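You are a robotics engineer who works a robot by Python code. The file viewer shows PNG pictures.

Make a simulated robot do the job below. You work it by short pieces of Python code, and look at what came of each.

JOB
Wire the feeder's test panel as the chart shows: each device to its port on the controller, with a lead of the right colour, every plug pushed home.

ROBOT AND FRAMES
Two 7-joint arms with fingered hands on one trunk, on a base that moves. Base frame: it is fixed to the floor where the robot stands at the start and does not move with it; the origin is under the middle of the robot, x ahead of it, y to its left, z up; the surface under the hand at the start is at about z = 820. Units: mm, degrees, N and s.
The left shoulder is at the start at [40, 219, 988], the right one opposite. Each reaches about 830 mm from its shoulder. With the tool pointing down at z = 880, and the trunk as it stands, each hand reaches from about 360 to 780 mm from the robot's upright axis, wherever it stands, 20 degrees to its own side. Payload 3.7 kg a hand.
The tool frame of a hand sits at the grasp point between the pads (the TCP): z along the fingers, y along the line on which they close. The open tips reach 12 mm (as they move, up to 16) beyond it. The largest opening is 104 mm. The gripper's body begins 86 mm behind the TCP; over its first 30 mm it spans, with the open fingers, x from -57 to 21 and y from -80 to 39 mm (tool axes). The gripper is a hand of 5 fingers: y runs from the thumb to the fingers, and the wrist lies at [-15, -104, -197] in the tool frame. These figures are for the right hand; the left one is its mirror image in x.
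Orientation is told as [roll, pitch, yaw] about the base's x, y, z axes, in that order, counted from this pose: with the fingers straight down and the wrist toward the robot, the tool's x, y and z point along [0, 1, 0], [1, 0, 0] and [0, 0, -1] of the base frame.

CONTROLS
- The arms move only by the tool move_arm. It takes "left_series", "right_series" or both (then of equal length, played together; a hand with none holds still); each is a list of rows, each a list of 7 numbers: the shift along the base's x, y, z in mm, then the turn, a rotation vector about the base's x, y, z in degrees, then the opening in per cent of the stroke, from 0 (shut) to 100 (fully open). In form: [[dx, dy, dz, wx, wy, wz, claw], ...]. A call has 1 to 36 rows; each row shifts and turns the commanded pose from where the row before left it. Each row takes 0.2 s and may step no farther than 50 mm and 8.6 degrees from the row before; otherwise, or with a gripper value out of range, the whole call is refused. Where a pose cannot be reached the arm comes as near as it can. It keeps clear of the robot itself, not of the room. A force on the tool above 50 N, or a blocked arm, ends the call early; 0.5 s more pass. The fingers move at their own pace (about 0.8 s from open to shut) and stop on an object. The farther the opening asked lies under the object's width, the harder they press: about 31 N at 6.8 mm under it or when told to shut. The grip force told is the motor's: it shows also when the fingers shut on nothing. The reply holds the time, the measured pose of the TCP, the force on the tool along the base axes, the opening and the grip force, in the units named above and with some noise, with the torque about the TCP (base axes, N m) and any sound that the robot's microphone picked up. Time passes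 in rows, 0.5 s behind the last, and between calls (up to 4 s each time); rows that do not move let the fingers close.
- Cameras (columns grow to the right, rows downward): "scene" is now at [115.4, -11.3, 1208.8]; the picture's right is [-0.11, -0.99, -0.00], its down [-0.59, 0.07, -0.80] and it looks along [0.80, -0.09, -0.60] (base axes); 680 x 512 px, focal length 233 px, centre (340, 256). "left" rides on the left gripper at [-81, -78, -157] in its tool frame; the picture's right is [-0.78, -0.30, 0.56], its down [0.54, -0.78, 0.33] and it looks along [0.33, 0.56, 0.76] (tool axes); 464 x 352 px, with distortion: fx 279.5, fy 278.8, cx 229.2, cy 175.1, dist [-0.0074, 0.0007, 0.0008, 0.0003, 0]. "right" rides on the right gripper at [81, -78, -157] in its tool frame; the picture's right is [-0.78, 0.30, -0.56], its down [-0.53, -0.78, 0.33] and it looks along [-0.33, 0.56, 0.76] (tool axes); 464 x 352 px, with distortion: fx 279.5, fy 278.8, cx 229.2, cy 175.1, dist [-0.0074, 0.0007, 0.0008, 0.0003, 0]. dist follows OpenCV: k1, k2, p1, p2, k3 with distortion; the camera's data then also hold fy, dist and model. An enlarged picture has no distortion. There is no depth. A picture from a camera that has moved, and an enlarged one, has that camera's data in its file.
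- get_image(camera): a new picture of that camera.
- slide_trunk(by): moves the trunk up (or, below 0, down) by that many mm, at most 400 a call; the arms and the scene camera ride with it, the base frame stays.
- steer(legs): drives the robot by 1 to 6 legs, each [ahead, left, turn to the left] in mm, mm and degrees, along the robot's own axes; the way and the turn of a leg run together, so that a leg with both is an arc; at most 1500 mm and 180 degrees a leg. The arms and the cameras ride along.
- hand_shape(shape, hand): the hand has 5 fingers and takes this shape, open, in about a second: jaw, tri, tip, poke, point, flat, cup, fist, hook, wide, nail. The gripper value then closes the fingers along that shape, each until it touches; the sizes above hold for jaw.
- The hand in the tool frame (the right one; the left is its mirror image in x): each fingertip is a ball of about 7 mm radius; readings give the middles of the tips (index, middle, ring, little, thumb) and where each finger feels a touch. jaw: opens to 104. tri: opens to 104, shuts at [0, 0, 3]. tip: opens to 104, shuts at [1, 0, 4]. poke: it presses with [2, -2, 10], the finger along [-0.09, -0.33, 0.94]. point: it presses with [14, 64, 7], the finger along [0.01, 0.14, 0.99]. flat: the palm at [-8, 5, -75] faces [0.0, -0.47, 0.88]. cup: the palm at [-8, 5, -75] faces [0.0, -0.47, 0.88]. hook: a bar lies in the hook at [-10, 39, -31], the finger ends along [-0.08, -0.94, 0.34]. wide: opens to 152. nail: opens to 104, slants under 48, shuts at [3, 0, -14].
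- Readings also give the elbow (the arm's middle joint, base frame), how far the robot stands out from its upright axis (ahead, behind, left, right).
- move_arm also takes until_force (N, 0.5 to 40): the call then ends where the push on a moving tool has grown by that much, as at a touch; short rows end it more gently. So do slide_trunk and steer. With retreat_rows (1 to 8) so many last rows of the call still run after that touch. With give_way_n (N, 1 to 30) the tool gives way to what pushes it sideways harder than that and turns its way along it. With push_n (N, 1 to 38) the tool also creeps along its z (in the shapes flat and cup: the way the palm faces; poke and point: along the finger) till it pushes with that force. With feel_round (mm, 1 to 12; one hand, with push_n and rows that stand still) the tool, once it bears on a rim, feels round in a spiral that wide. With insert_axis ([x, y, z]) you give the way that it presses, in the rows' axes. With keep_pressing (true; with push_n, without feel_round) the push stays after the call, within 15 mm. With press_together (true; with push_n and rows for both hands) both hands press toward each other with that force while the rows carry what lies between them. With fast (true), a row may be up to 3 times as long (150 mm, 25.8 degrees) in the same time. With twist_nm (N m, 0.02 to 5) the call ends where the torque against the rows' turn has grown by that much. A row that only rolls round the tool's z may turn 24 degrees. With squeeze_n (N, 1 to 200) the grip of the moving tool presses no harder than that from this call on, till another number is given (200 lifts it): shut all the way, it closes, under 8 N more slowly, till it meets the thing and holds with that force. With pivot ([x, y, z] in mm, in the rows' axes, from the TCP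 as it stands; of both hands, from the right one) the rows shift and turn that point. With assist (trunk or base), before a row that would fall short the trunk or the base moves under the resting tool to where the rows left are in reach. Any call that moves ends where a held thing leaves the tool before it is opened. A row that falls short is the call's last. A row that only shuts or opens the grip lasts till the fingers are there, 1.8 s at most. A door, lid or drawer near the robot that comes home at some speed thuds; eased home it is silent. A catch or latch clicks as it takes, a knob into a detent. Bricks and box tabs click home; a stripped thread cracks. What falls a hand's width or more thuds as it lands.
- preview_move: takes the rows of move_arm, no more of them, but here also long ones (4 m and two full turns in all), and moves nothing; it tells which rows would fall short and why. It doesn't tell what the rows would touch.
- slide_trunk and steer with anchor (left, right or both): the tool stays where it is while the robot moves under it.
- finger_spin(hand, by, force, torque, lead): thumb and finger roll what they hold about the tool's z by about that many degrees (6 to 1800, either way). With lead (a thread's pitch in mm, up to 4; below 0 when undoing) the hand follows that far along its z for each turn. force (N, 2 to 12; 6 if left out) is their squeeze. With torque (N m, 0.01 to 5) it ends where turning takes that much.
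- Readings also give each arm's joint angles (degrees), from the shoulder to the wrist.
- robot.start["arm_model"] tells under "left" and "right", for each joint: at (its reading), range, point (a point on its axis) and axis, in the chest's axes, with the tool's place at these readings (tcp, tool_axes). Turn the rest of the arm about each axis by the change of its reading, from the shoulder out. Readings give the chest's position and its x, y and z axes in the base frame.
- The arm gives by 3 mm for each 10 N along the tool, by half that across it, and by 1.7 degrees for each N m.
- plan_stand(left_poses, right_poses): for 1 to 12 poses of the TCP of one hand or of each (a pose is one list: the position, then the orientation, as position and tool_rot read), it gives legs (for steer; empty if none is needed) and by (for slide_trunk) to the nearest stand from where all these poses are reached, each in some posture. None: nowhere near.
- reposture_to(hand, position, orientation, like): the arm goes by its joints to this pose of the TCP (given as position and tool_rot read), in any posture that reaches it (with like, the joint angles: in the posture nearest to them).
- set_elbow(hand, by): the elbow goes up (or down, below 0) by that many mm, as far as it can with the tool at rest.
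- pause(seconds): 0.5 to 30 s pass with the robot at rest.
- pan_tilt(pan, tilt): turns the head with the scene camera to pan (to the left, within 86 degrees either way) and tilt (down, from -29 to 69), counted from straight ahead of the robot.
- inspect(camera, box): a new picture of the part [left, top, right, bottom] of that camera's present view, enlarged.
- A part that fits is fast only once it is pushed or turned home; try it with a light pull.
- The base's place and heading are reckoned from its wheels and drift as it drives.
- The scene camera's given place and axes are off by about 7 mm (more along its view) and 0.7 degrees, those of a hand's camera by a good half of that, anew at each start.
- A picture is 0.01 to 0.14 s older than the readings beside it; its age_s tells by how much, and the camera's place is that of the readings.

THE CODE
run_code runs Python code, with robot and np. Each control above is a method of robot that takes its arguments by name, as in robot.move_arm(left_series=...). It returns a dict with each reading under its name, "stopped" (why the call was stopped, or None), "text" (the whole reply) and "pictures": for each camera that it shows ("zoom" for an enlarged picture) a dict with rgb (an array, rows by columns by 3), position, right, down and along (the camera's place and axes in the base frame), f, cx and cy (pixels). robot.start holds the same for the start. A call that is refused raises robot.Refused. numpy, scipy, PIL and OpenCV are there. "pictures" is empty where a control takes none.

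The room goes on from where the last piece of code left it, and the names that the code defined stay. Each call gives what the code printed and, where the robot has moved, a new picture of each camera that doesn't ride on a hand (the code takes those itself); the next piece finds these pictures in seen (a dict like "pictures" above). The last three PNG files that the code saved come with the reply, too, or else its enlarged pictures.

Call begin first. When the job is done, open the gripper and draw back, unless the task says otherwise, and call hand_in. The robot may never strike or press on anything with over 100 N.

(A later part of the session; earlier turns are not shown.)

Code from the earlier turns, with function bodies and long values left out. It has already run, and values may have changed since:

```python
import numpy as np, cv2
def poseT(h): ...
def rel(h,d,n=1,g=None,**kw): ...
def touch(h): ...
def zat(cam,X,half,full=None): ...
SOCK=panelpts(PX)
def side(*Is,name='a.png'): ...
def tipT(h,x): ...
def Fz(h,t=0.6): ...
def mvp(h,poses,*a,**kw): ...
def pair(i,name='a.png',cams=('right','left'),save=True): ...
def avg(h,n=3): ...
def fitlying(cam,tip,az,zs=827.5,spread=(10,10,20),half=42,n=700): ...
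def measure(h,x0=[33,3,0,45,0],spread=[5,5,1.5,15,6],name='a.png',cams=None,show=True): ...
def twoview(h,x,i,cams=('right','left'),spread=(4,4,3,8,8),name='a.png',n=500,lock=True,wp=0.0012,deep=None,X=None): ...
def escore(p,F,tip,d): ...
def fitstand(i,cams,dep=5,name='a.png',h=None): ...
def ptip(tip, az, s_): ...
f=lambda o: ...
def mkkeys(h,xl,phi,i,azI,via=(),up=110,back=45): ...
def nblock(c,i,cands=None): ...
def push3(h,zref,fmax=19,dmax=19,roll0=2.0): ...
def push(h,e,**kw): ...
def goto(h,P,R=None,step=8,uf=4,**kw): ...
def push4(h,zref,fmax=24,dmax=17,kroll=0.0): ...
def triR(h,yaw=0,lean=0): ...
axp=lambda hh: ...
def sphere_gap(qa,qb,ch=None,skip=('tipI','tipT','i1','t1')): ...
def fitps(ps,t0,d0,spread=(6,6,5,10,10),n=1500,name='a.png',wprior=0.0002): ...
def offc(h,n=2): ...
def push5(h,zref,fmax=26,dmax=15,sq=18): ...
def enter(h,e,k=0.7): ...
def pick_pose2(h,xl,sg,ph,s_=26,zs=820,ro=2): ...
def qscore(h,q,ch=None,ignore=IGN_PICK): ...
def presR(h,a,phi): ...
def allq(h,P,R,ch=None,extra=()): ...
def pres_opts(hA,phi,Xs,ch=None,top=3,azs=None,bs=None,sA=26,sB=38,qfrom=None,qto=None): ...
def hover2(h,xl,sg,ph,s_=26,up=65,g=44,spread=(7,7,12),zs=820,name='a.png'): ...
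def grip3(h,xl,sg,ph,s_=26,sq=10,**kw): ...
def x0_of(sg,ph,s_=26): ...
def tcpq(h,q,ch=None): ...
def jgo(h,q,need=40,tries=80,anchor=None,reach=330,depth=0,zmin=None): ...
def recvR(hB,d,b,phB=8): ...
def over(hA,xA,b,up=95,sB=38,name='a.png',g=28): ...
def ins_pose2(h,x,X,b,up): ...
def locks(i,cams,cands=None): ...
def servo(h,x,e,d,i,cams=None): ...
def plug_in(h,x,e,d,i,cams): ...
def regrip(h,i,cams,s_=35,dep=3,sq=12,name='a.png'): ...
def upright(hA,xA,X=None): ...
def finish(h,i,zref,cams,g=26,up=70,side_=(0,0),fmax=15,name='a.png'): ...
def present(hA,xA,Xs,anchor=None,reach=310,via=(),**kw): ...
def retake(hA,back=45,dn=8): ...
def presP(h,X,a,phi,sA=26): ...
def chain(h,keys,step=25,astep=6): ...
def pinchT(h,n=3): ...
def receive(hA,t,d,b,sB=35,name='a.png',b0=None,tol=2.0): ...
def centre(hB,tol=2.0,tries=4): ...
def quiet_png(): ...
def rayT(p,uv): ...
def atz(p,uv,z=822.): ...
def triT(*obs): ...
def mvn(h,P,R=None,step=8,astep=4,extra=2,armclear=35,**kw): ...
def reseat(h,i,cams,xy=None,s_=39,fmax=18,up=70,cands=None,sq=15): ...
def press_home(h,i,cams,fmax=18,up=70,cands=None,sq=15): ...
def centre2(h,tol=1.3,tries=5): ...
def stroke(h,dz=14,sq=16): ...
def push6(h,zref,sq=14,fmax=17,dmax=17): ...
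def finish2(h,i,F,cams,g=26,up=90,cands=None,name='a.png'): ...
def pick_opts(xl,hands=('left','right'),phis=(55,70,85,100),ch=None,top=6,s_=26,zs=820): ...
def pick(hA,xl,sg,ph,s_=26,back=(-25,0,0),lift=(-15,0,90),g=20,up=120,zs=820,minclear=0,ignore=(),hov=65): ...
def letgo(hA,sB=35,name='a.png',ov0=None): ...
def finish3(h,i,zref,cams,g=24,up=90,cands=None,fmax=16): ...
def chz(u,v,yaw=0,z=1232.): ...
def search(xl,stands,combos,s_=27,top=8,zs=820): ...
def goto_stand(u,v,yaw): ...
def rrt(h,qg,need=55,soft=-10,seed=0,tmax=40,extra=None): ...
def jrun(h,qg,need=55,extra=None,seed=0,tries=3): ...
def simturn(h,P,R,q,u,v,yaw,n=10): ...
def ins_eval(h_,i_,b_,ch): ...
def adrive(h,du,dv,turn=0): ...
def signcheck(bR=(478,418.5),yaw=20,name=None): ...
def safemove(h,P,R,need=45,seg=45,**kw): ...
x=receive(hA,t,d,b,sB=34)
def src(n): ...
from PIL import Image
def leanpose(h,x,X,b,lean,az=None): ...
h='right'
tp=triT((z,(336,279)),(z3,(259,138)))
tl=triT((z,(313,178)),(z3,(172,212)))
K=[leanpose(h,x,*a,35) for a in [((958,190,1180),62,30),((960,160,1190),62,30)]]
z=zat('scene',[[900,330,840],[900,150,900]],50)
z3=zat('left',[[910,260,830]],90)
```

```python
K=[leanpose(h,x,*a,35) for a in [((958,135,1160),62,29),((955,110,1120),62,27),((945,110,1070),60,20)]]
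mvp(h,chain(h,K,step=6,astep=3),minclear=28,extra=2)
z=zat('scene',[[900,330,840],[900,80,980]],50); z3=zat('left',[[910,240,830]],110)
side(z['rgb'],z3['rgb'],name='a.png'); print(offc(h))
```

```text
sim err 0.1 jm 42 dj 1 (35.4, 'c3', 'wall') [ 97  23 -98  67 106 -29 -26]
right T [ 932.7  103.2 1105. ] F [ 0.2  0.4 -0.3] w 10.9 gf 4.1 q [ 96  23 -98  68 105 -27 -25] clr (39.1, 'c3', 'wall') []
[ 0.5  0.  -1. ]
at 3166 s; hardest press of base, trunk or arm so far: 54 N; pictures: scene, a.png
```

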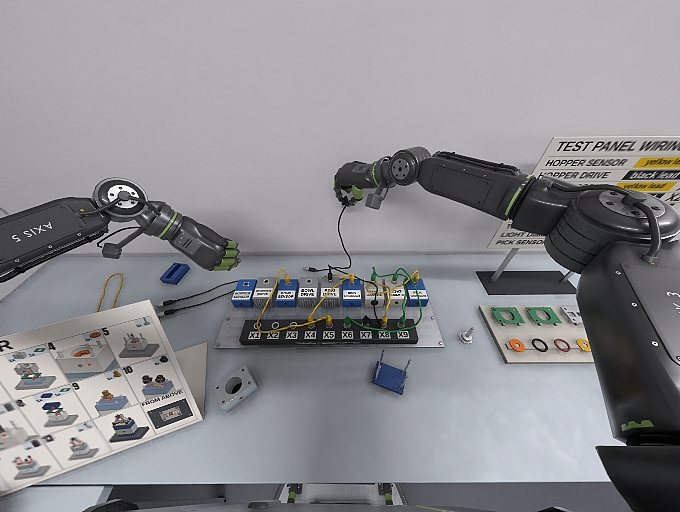

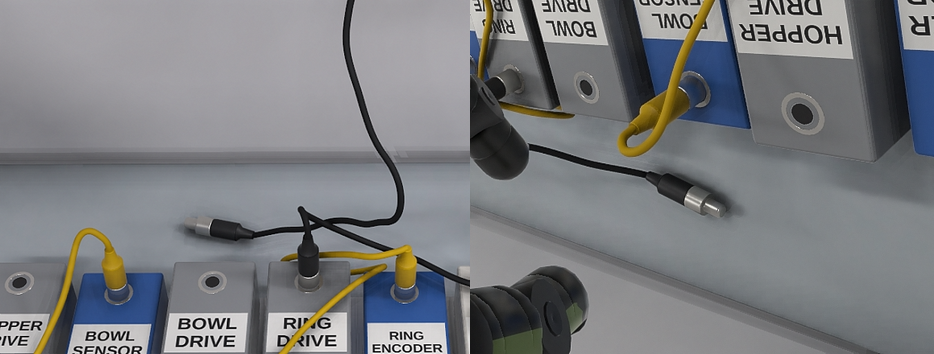

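```python
i=12
K=[leanpose(h,x,*a,35) for a in [((930,135,1020),60,10),((912,190,995),60,4),((890,215,985),60,0)]]
mvp(h,chain(h,K,step=8,astep=3),minclear=25,extra=2)
SHIFT={}; locks(i,('left','scene'))
xm=measure(h,x0=x,spread=[3,3,1.5,8,6],name='b.png'); print(xm)
z=zat('scene',[[900,330,840],[900,80,980]],50); z3=zat('left',[[860,210,900]],90)
side(z['rgb'],z3['rgb'],name='a.png'); print(offc(h))
```

```text
sim err 0.2 jm 21 dj 2 (37.5, 'c3', 'wall') [  94   -2 -104   47  107  -42  -18]
right T [ 889.7  215.8 1020.6] F [0.2 0.1 0.2] w 10.9 gf 4.6 q [  94   -2 -103   48  106  -43  -17] clr (66.9, 'c3', 'wall') []
  lock left 0.47 [-1.  -1.2  0.9]
  lock scene 0.41 [-0.  -0.1 -0. ]
inhand [35.9  0.4 -3.7 -4.2 -0.8] 0.42 w 10.9 gf 4.6
(array([35.9,  0.4, -3.7, -4.2, -0.8]), [<PIL.Image.Image image mode=RGB size=464x354 at 0x7F733BDB47D0>])
[1.7 0.  1.9]
at 3172 s; hardest press of base, trunk or arm so far: 54 N; pictures: scene, b.png, a.png
```

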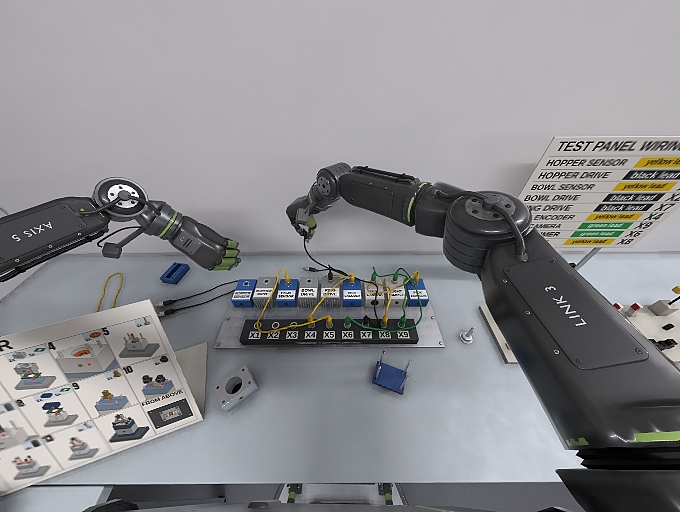

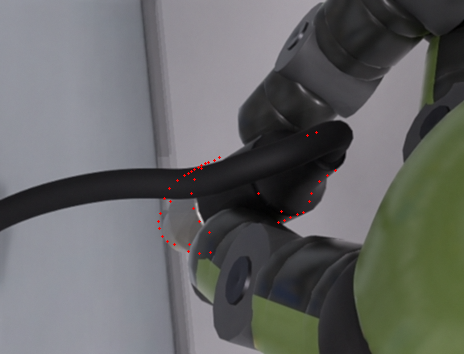

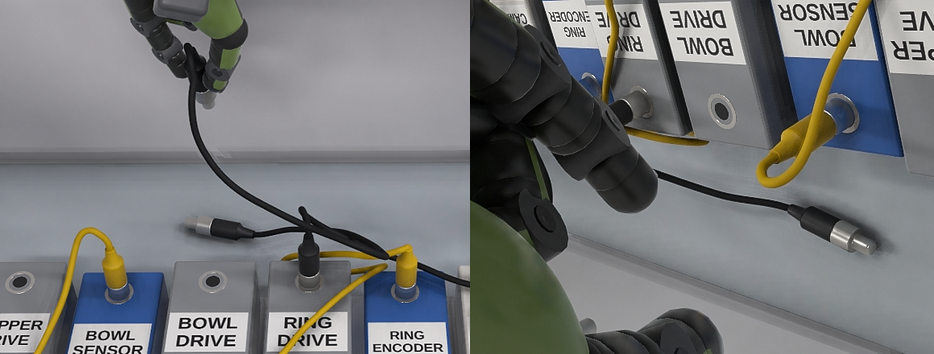

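```python
x=xm[0]
Pi,Ri=ins_pose2(h,x,SOCK[i],60,20)
mvn(h,Pi+[0,0,45],Ri); mvn(h,Pi,Ri,step=6)
locks(i,(h,))
cams=('right','left','scene')
x,e,d,ov=twoview(h,x,i,cams,spread=(4,4,3,10,10))
print(offc(h))
```

```text
lock right on 10 0.51 [-0.5 -0.4 -0.5]
[('right', 0.27, [-0.5, -0.2, -0.5]), ('left', 0.48, [-1.0, -1.2, 0.8]), ('scene', 0.38, [0.0, 0.1, 0.0])] 
  tip-sock [ 2.2  0.5 22.8] tilt [ 1.9 -2.4] sc 0.49 x [33.2 -0.5 -4.2 -6.9 -1.6]
[0.7 0.  0.8]
at 3178 s; hardest press of base, trunk or arm so far: 54 N; pictures: scene, a.png
```

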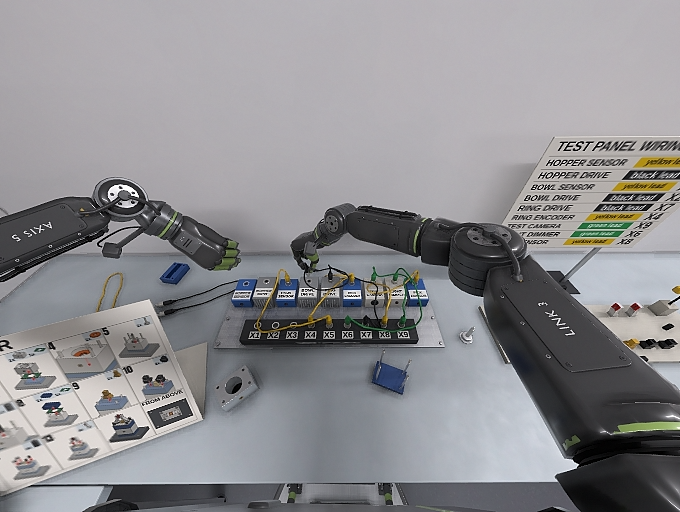

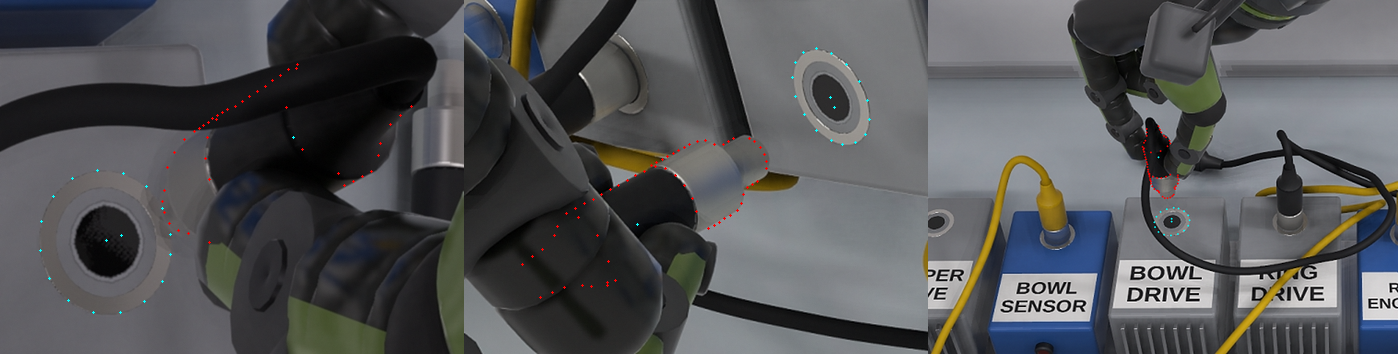

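```python
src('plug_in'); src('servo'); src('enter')
snap,x,zref=plug_in(h,x,e,d,i,cams); print(snap)
```

```text
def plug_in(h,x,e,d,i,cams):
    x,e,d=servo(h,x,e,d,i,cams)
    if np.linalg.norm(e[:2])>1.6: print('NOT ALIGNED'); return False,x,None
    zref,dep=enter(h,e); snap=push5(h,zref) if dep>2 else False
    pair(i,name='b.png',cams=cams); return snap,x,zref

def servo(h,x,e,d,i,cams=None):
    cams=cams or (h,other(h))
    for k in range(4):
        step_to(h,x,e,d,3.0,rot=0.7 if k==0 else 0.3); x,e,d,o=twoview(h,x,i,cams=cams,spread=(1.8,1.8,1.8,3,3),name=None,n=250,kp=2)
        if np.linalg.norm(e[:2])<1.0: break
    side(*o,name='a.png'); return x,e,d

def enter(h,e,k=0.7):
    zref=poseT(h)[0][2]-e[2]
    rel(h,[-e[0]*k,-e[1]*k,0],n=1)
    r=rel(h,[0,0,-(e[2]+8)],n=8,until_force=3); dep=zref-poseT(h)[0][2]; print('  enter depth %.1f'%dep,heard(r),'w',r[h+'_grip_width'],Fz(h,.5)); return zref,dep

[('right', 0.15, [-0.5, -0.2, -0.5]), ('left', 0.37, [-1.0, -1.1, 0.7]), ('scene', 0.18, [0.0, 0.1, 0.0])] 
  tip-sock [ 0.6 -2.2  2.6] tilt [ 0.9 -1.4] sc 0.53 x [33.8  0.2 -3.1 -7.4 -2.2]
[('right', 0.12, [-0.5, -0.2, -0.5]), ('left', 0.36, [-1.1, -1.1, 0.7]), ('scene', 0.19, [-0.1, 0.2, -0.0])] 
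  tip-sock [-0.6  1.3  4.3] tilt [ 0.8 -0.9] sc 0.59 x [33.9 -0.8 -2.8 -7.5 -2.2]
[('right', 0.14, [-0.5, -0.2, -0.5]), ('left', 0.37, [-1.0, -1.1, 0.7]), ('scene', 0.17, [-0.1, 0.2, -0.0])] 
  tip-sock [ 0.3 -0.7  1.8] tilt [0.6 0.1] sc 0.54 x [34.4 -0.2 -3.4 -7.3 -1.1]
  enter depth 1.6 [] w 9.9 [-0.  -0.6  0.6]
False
at 3183 s; hardest press of base, trunk or arm so far: 54 N; pictures: scene, a.png, b.png
```

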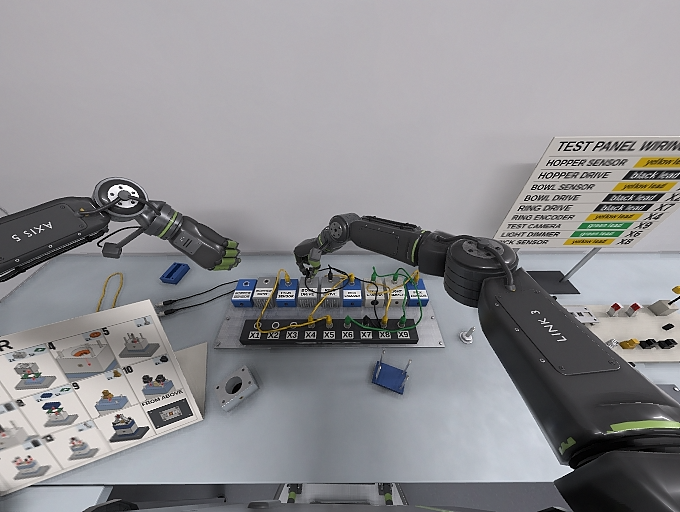

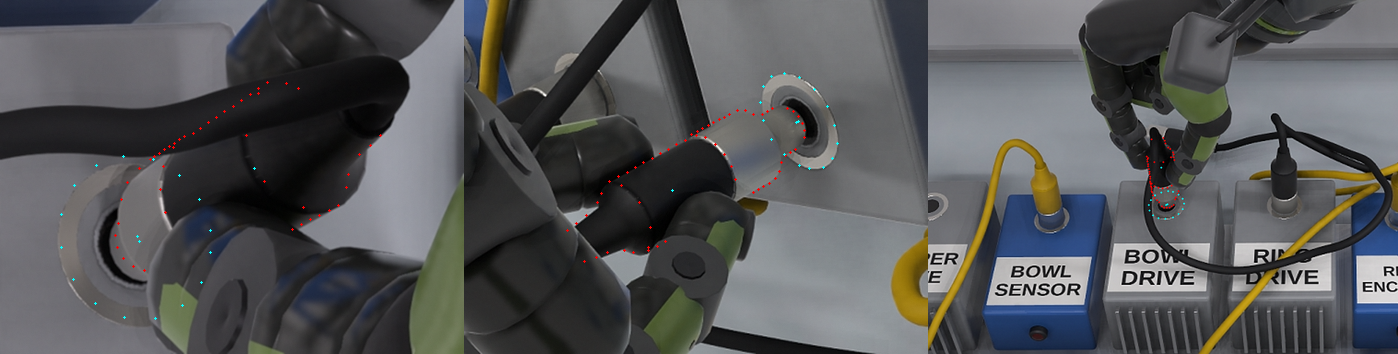

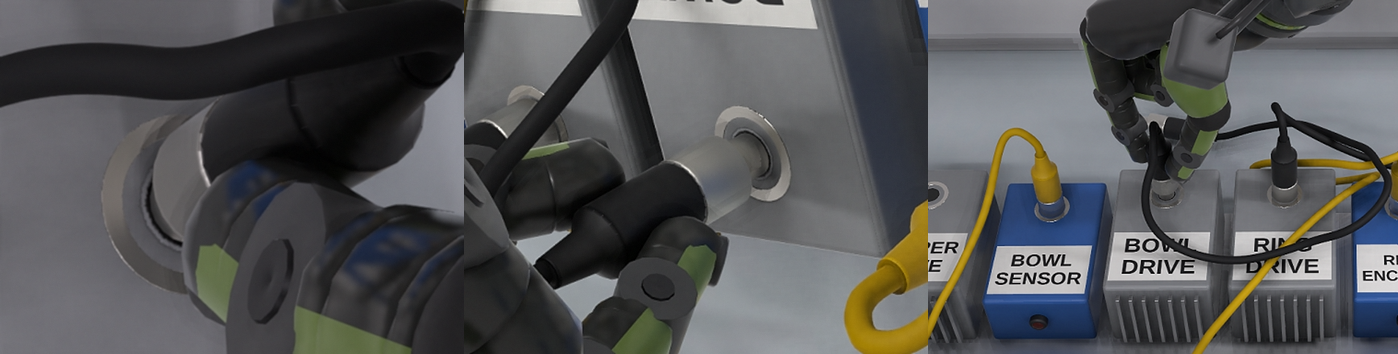

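```python
print(offc(h)); snap=push5(h,zref); print(snap); pair(i,name='b.png',cams=cams)
```

```text
[-1.1 -0.  -1.1]
  push 2.8 F [0.2 0.1 3.3] [] w 8.5 12.8 x 0.5 0.5 tx [0.2, 1.0] 
  push 3.4 F [0.2 0.  2.7] [] w 8.6 12.8 x 4.2 -0.3 tx [3.5, 2.5] 
  push 4.6 F [-0.3  0.5  4.4] [] w 8.5 13.3 x 4.2 1.3 tx [2.6, 2.8] 
  push 4.6 F [-0.4 -0.   7.5] [] w 8.4 13.0 x 4.2 2.0 tx [2.6, 3.1] 
  push 5.1 F [0.8 0.2 8.8] [] w 8.5 13.1 x 4.2 2.8 tx [3.3, 4.1] 
  push 6.6 F [ 0.4  0.7 10.4] [] w 9.1 13.4 x 4.2 2.8 tx [3.1, 5.0] 
  push 8.0 F [-0.3  0.9 11.8] [] w 9.1 12.4 x 4.2 4.5 tx [3.2, 4.0] 
  push 8.5 F [ 0.7 -0.8 13.2] [] w 9.3 12.6 x 4.2 4.6 tx [2.6, 3.8] 
  push 8.3 F [ 0.2  0.4 14.2] [] w 9.2 13.3 x 4.2 4.1 tx [4.5, 5.1] 
  push 17.3 F [-8.4  3.9  3.6] [] w 3.8 13.0 x 3.9 4.2 tx [2.2, None] 
False
at 3195 s; hardest press of base, trunk or arm so far: 54 N; pictures: scene, b.png
```

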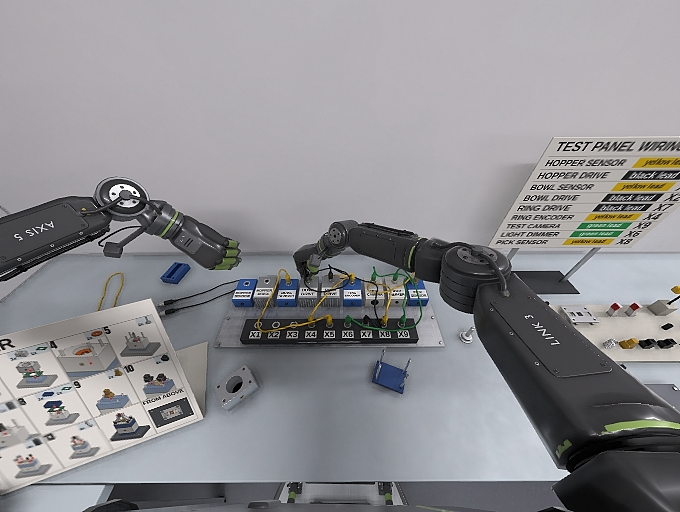

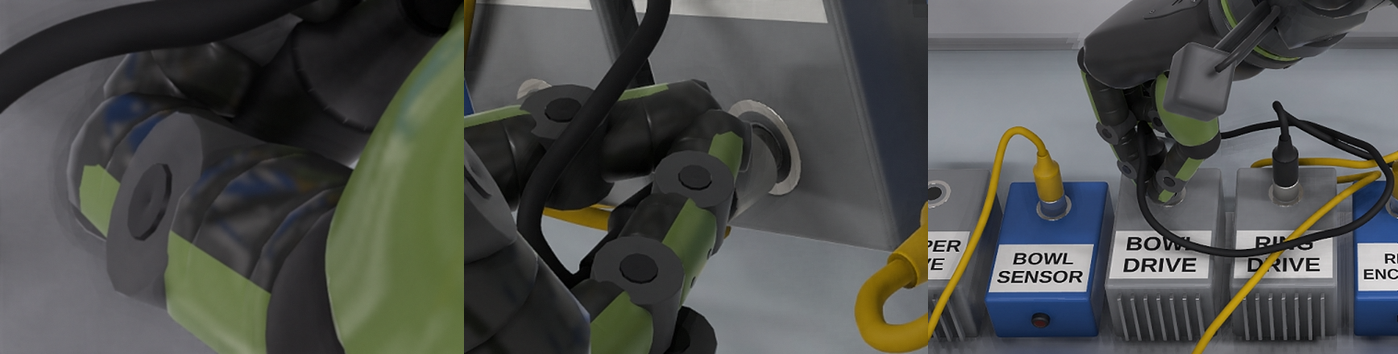

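```python
r=rel(h,[-1.5,0.7,0],g=26,n=3); print(Fz(h,.5),touch(h)); pair(i,name='b.png',cams=cams)
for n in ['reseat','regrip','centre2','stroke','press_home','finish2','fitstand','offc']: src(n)
```

```text
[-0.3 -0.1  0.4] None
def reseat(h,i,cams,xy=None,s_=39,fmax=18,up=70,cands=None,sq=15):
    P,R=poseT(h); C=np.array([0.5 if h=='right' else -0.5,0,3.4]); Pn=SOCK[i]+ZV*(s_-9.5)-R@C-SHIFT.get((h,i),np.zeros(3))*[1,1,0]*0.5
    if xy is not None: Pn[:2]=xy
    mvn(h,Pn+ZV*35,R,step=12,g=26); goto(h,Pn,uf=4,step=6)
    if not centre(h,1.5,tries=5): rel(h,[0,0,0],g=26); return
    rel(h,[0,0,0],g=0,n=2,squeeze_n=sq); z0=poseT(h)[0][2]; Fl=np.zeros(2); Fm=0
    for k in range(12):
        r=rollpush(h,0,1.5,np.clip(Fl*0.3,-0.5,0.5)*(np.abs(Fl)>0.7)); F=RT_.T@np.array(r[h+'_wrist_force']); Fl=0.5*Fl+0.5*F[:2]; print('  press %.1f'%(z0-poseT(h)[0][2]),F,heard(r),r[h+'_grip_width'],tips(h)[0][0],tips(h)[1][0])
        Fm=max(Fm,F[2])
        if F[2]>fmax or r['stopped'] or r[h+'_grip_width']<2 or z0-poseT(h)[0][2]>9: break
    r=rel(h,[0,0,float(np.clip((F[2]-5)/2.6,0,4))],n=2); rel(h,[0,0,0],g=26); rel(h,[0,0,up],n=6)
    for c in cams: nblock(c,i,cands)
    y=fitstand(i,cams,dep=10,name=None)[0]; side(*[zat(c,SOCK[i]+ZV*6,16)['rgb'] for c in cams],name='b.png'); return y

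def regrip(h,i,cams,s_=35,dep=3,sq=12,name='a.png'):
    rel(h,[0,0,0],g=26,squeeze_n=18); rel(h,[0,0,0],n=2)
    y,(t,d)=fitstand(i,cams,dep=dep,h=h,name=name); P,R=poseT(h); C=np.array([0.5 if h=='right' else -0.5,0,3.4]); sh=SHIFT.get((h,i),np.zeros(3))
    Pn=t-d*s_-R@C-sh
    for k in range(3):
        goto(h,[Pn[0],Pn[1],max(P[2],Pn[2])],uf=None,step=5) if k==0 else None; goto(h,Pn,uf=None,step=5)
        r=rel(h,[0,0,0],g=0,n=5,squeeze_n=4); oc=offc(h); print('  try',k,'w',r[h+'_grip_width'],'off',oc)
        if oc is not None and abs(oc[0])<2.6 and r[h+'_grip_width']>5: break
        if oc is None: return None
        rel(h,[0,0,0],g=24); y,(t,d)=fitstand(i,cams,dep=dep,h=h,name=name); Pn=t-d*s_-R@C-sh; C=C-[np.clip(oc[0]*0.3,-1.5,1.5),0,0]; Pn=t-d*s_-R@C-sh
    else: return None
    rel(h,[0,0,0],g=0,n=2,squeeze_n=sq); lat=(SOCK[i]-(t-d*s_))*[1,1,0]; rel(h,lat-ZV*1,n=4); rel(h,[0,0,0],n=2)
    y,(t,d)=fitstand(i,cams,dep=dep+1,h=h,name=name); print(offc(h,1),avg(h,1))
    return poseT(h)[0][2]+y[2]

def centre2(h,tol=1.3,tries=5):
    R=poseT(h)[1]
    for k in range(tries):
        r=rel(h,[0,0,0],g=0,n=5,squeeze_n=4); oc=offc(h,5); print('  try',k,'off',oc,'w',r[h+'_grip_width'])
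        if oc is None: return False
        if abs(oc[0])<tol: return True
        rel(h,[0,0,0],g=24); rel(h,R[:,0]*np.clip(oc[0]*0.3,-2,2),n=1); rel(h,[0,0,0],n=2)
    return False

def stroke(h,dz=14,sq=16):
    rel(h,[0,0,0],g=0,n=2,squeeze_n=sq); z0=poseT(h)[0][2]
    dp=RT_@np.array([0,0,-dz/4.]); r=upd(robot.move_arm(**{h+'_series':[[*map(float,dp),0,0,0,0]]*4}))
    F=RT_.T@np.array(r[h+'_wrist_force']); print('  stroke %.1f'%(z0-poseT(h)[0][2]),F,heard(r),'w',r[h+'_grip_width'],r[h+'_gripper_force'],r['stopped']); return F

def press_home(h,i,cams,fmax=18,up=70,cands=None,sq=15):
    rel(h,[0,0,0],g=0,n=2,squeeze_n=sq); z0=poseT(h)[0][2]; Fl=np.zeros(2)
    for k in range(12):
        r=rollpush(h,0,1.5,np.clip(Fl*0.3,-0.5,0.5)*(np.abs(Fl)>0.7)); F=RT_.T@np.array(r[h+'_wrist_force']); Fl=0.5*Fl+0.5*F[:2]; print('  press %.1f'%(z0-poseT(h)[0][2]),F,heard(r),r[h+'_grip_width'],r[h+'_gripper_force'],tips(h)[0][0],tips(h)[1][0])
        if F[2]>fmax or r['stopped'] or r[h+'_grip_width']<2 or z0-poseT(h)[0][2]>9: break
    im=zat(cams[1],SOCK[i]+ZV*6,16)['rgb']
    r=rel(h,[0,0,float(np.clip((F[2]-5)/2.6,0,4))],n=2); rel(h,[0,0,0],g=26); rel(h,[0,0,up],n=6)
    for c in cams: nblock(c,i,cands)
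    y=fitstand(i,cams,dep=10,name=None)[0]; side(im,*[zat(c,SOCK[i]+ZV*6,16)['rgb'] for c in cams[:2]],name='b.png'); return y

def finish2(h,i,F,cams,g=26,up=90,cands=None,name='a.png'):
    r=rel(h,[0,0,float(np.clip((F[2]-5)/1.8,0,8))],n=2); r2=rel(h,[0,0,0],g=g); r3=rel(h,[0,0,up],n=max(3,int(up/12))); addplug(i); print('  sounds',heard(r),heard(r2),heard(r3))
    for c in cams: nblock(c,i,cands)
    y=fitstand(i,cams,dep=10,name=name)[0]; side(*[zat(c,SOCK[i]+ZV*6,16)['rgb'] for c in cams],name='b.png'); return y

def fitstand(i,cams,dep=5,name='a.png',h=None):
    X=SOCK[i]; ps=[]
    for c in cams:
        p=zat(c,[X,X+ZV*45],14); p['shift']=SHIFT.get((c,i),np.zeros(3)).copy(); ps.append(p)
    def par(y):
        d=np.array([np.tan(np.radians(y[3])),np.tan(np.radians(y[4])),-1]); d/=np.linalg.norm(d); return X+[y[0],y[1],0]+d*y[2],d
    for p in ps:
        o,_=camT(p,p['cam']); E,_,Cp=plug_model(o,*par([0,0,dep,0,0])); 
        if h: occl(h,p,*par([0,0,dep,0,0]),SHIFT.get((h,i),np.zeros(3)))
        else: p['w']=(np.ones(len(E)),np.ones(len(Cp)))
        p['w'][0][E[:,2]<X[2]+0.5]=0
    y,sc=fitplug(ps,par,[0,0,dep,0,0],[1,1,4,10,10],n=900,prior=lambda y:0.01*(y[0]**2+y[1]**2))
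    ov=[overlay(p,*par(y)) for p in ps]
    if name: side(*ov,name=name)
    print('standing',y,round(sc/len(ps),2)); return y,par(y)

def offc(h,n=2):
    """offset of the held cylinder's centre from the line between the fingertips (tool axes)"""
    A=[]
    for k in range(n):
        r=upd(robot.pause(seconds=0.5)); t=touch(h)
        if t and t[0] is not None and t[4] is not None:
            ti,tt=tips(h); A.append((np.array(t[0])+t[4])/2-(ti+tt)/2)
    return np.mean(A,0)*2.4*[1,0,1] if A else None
at 3198 s; hardest press of base, trunk or arm so far: 54 N; pictures: scene, b.png
```

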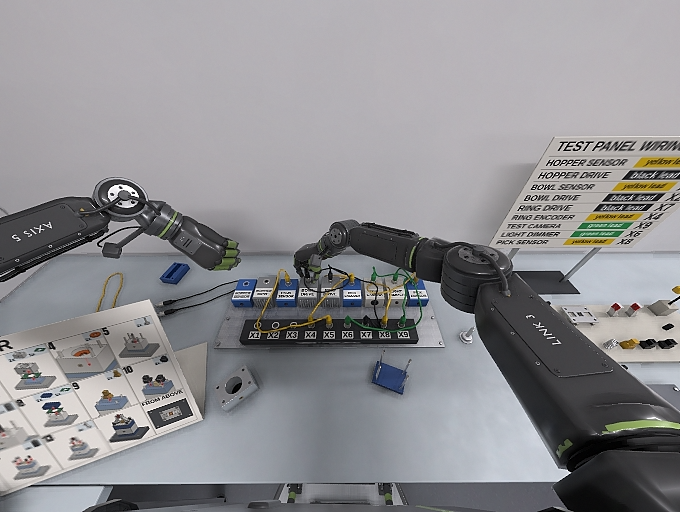

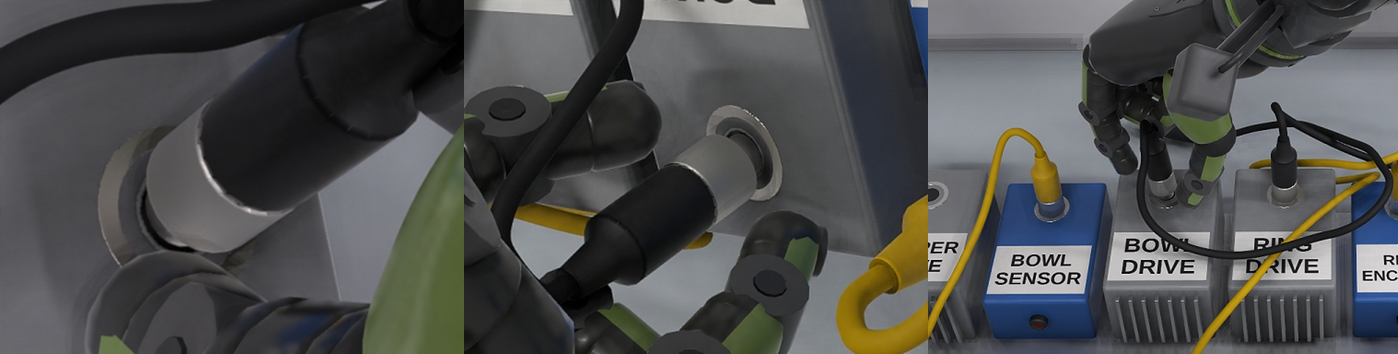

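```python
y,(t,d)=fitstand(i,cams,dep=4,h=h,name='a.png'); P,R=poseT(h); print(P,np.round(R,2)); print(t-SOCK[i],d, (t-d*35)-SOCK[i], P+R@np.array([0.5,0,3.4])-SOCK[i])
```

```text
standing [-0.8 -0.2  2.5 -3.3 -5.8] 0.67
[833.2 215.1 894.2] [[-0.9  0.5 -0.1]
 [ 0.5  0.9  0.1]
 [ 0.1  0.  -1. ]]
[-0.9 -0.4 -2.4] [-0.1 -0.1 -1. ] [ 1.1  3.1 32.3] [ 0.5  5.6 12.6]
at 3198 s; hardest press of base, trunk or arm so far: 54 N; pictures: a.png
```

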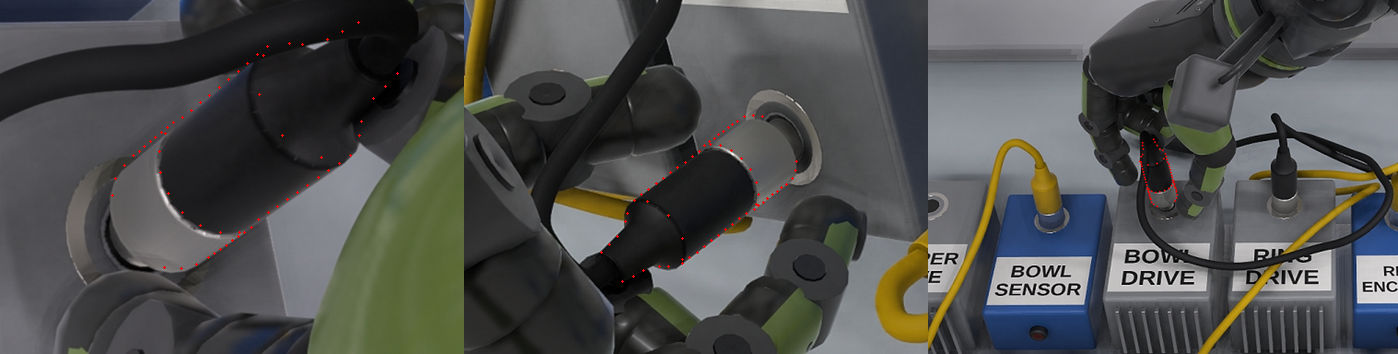

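```python
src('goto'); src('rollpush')
zr=regrip(h,i,cams,s_=35,dep=2.5,sq=12); print(zr)
```

```text
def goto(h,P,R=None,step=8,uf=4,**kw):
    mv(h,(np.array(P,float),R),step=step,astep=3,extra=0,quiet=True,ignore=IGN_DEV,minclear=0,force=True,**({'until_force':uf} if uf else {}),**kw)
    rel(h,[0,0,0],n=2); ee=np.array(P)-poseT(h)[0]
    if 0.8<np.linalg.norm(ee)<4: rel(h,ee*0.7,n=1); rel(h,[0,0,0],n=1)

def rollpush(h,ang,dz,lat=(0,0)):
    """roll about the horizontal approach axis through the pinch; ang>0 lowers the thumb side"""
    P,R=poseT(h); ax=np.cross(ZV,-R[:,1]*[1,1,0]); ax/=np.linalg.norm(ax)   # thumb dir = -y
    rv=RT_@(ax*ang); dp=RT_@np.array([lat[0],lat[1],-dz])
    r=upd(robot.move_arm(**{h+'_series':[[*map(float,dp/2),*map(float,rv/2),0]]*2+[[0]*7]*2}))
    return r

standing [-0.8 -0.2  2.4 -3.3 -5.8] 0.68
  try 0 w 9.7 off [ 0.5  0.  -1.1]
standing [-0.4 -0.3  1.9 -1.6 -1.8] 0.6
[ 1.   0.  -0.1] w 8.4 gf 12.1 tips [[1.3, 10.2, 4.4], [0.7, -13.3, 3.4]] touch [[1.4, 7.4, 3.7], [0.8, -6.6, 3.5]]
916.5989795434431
at 3211 s; hardest press of base, trunk or arm so far: 54 N; pictures: scene, a.png
```

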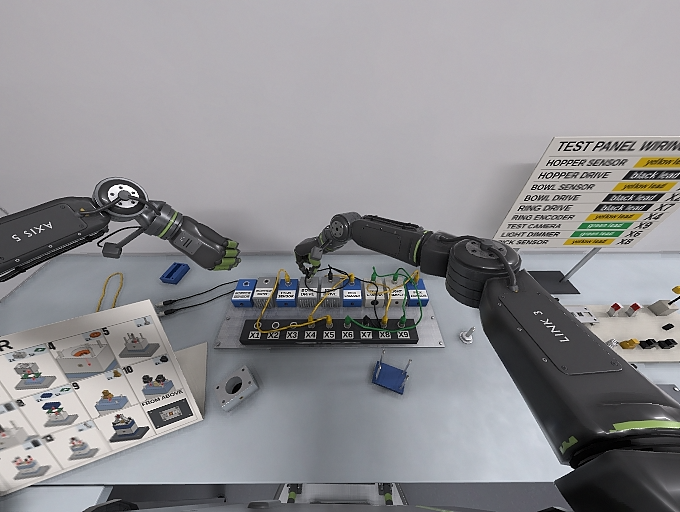

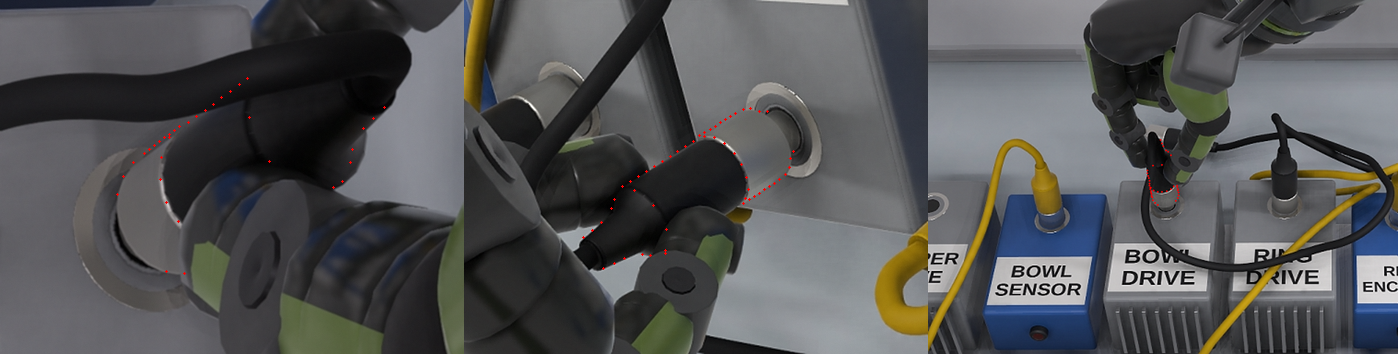

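```python
rel(h,[-0.6,-0.8,0],n=1); rel(h,[0,0,0],n=2); print(offc(h,3),Fz(h,.5))
F=stroke(h,14,sq=16); print(zr-poseT(h)[0][2]); pair(i,name='b.png',cams=cams); print(avg(h,1))
```

```text
[-0.5  0.  -0.4] [1.5 0.4 1.1]
  stroke 7.1 [ 1.2  0.1 12.5] ['heard: snap'] w 9.3 16.3 None
8.398979543443602
w 9.3 gf 16.6 tips [[2.4, 10.1, 3.5], [2.0, -11.9, 3.1]] touch [[2.0, 5.9, 3.7], [1.9, -8.5, 4.0]]
at 3216 s; hardest press of base, trunk or arm so far: 54 N; pictures: scene, b.png
```

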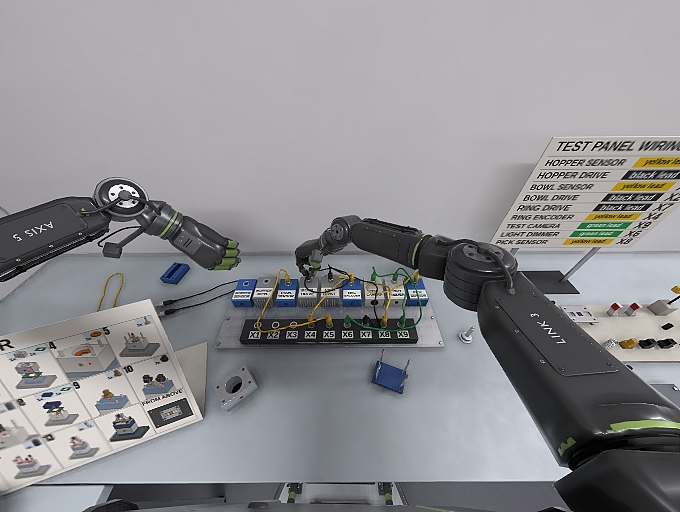

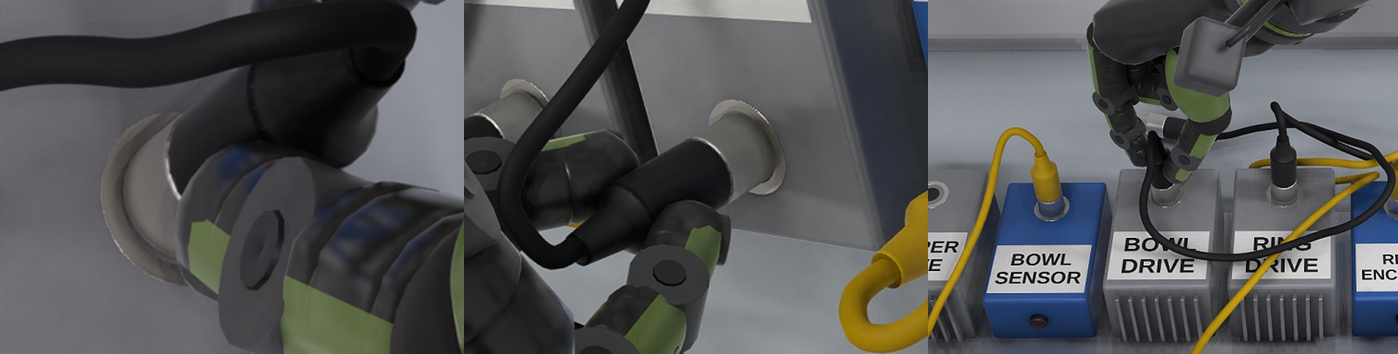

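```python
y=finish3(h,i,zr,cams,cands=[10,9]); print(y)
z=zat('scene',[[900,330,840],[800,40,900]],40); Image.fromarray(z['rgb']).save('c.png')
```

```text
seat 8.7 [-0.1 -1.5 14.9] [] 10.0
  seat 10.2 [-0.4 -2.4 18.2] [] 9.8
  sounds [] [] []
  lock right on 10 0.46 [-0.8  1.   0.3]
  lock left on 10 0.48 [-0.5  0.2 -0.4]
  lock scene on 10 0.5 [0.1 0.2 0.2]
standing [ 1.   1.  11.2 -1.9 -0.3] 0.69
[ 1.   1.  11.2 -1.9 -0.3]
at 3223 s; hardest press of base, trunk or arm so far: 54 N; pictures: scene, a.png, b.png, c.png
```

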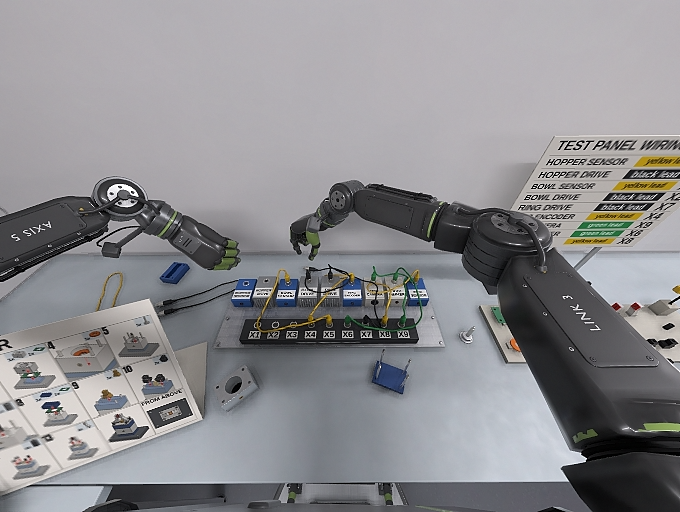

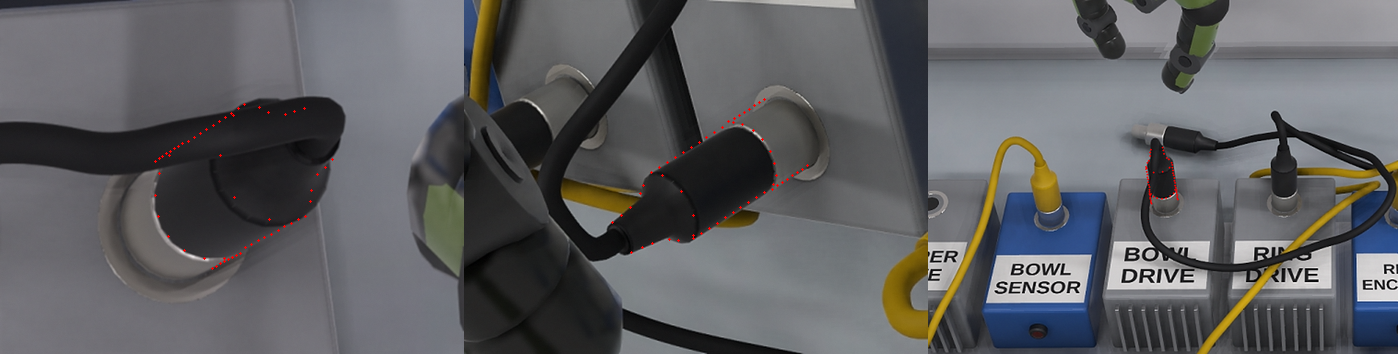

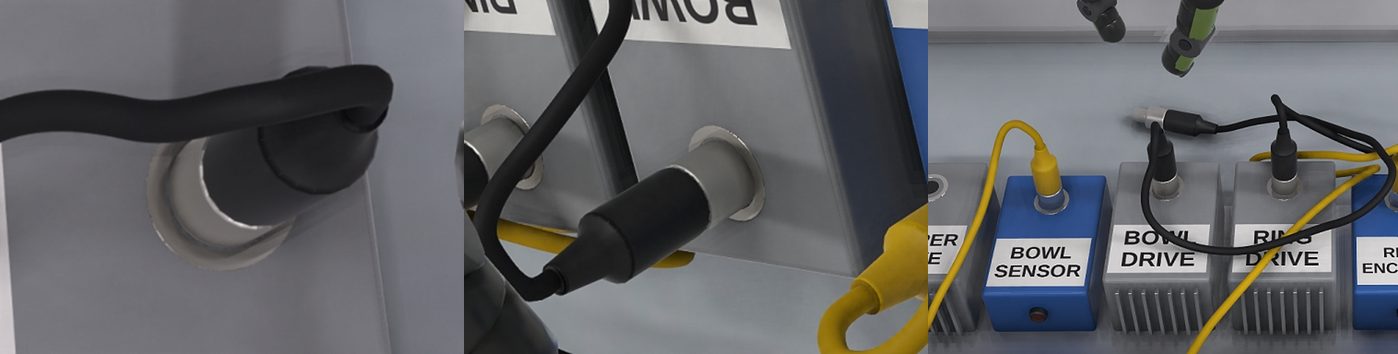

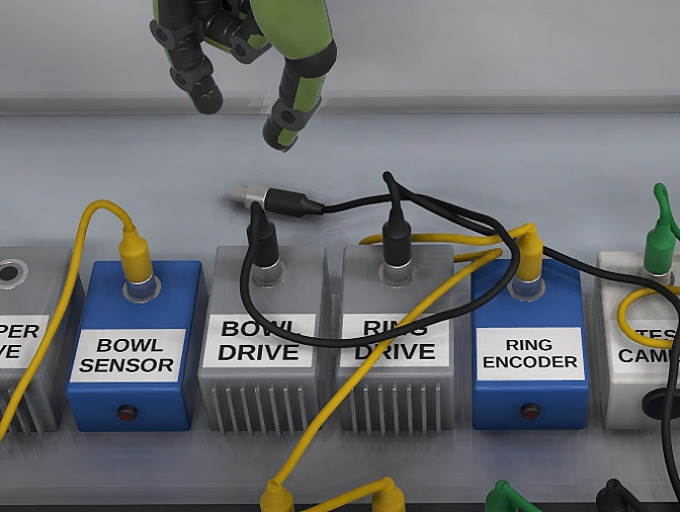

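```python
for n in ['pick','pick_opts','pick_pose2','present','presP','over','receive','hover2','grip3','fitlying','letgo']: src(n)
tip=atz(z,(229,192),827.5); tl=atz(z,(325,208),827.5); az=np.degrees(np.arctan2(*(tip-tl)[1::-1])); print(tip,tl,az)
xl,ov=fitlying('scene',tip,az); print(xl)
o=pick_opts(xl,hands=('left','right'),phis=(70,85,100),top=8)
```

```text
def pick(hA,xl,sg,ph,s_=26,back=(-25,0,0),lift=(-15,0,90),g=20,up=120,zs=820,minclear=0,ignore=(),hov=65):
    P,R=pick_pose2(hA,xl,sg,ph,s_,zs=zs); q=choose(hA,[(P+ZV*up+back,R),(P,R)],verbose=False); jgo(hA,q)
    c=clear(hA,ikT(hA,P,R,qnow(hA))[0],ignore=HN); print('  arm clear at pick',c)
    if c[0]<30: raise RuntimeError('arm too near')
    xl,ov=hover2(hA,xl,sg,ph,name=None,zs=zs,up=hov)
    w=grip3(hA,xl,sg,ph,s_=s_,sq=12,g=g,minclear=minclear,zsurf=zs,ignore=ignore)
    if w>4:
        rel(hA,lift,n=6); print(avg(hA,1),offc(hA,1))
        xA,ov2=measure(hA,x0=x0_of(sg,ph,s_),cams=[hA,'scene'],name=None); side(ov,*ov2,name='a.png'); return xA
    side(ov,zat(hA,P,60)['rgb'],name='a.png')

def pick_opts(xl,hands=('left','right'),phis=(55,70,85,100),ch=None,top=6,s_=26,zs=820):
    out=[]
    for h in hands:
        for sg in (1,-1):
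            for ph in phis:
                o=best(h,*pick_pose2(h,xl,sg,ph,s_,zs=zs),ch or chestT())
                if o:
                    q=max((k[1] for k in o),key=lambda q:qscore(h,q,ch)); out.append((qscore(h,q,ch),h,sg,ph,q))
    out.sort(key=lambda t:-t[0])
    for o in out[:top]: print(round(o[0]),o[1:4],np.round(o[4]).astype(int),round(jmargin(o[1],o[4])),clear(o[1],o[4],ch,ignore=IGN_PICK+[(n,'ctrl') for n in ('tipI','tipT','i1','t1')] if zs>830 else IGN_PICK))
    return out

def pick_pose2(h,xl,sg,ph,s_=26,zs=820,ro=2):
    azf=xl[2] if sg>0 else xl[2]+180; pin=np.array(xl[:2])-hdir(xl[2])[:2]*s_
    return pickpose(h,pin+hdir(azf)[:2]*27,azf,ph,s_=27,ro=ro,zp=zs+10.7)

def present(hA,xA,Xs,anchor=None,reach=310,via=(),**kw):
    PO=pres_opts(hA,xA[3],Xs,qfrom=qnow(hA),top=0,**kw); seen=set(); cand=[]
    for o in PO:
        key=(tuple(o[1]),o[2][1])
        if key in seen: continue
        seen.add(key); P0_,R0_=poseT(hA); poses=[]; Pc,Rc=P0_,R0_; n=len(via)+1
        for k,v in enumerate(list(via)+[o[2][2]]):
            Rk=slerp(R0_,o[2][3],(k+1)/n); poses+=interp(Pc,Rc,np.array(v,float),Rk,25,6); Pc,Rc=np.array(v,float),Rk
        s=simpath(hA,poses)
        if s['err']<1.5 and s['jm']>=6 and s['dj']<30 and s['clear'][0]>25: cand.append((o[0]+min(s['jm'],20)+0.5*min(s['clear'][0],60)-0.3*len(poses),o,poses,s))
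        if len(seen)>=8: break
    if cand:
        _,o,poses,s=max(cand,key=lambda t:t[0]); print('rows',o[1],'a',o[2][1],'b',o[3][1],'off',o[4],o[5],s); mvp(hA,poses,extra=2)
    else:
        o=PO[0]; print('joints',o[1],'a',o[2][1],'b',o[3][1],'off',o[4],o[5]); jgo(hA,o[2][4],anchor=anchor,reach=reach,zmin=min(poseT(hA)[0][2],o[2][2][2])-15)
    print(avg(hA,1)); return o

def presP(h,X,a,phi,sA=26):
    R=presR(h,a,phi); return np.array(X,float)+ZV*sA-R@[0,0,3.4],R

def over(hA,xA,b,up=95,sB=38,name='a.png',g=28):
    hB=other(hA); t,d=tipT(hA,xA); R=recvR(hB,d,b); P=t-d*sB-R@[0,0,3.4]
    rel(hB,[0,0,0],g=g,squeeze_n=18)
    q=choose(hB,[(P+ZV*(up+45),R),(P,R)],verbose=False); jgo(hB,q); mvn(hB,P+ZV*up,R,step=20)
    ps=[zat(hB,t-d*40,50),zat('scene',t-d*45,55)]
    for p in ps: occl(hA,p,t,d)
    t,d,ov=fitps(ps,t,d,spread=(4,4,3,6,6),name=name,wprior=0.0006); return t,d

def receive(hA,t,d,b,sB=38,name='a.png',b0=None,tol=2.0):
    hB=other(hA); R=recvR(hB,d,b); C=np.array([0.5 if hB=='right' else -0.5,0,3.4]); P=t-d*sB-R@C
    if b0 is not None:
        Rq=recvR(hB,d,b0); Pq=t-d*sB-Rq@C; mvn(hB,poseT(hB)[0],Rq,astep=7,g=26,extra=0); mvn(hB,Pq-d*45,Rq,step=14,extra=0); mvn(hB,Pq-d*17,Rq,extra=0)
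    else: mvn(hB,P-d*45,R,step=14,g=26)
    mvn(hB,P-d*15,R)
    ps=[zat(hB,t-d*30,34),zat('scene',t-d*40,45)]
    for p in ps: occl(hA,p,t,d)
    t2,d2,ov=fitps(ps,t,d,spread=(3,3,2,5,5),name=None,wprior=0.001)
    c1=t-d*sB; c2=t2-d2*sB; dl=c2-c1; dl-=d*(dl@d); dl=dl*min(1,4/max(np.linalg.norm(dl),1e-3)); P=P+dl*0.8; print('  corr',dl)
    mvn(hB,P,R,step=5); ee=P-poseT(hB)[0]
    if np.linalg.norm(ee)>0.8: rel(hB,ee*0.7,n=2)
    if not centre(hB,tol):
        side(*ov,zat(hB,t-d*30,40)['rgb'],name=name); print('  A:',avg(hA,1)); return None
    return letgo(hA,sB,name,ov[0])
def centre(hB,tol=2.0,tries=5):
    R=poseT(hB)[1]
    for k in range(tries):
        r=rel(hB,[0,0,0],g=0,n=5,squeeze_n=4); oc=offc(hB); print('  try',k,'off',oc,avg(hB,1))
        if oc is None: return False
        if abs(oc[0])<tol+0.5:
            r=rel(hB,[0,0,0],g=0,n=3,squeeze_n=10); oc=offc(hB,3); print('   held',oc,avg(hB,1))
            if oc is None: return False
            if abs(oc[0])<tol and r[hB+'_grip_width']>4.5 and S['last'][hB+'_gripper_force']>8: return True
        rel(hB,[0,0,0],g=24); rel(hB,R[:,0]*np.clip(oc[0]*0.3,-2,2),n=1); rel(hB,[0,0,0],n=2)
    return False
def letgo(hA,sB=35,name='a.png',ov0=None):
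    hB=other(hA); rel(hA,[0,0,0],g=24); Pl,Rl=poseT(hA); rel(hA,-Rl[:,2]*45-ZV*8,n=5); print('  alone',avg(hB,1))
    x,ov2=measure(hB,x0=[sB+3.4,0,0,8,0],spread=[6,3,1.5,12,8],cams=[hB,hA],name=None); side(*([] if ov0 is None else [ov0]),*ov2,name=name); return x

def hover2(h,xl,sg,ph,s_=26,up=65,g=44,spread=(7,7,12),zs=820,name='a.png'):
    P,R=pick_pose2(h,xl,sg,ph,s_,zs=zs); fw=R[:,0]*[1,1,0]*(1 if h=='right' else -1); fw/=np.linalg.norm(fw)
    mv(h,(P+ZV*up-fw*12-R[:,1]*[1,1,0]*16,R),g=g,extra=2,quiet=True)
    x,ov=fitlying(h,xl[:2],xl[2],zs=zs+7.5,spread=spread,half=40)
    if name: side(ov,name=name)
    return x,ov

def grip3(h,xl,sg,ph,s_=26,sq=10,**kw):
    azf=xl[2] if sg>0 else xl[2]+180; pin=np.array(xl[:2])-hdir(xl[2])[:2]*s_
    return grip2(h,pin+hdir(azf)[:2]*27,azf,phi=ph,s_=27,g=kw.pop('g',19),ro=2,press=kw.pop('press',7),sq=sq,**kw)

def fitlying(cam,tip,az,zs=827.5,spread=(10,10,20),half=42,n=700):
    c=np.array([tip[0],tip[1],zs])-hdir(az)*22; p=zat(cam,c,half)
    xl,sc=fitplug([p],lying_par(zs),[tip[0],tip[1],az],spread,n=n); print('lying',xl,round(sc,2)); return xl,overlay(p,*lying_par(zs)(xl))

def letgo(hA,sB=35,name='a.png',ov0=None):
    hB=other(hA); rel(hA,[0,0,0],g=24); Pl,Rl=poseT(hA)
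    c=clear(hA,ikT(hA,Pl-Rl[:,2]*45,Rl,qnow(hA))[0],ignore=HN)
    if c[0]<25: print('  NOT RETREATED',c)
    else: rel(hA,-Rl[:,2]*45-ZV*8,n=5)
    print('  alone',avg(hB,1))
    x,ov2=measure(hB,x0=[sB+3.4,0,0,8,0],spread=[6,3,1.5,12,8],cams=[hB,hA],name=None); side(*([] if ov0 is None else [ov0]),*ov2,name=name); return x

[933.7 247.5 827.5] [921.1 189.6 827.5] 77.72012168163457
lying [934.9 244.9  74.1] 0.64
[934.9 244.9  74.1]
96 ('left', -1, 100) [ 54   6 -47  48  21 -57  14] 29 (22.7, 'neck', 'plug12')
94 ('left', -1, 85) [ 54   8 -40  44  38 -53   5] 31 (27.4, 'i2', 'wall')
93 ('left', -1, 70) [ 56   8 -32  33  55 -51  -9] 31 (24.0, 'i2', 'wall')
at 3223 s; hardest press of base, trunk or arm so far: 54 N; pictures: 5583_zoom.png
```

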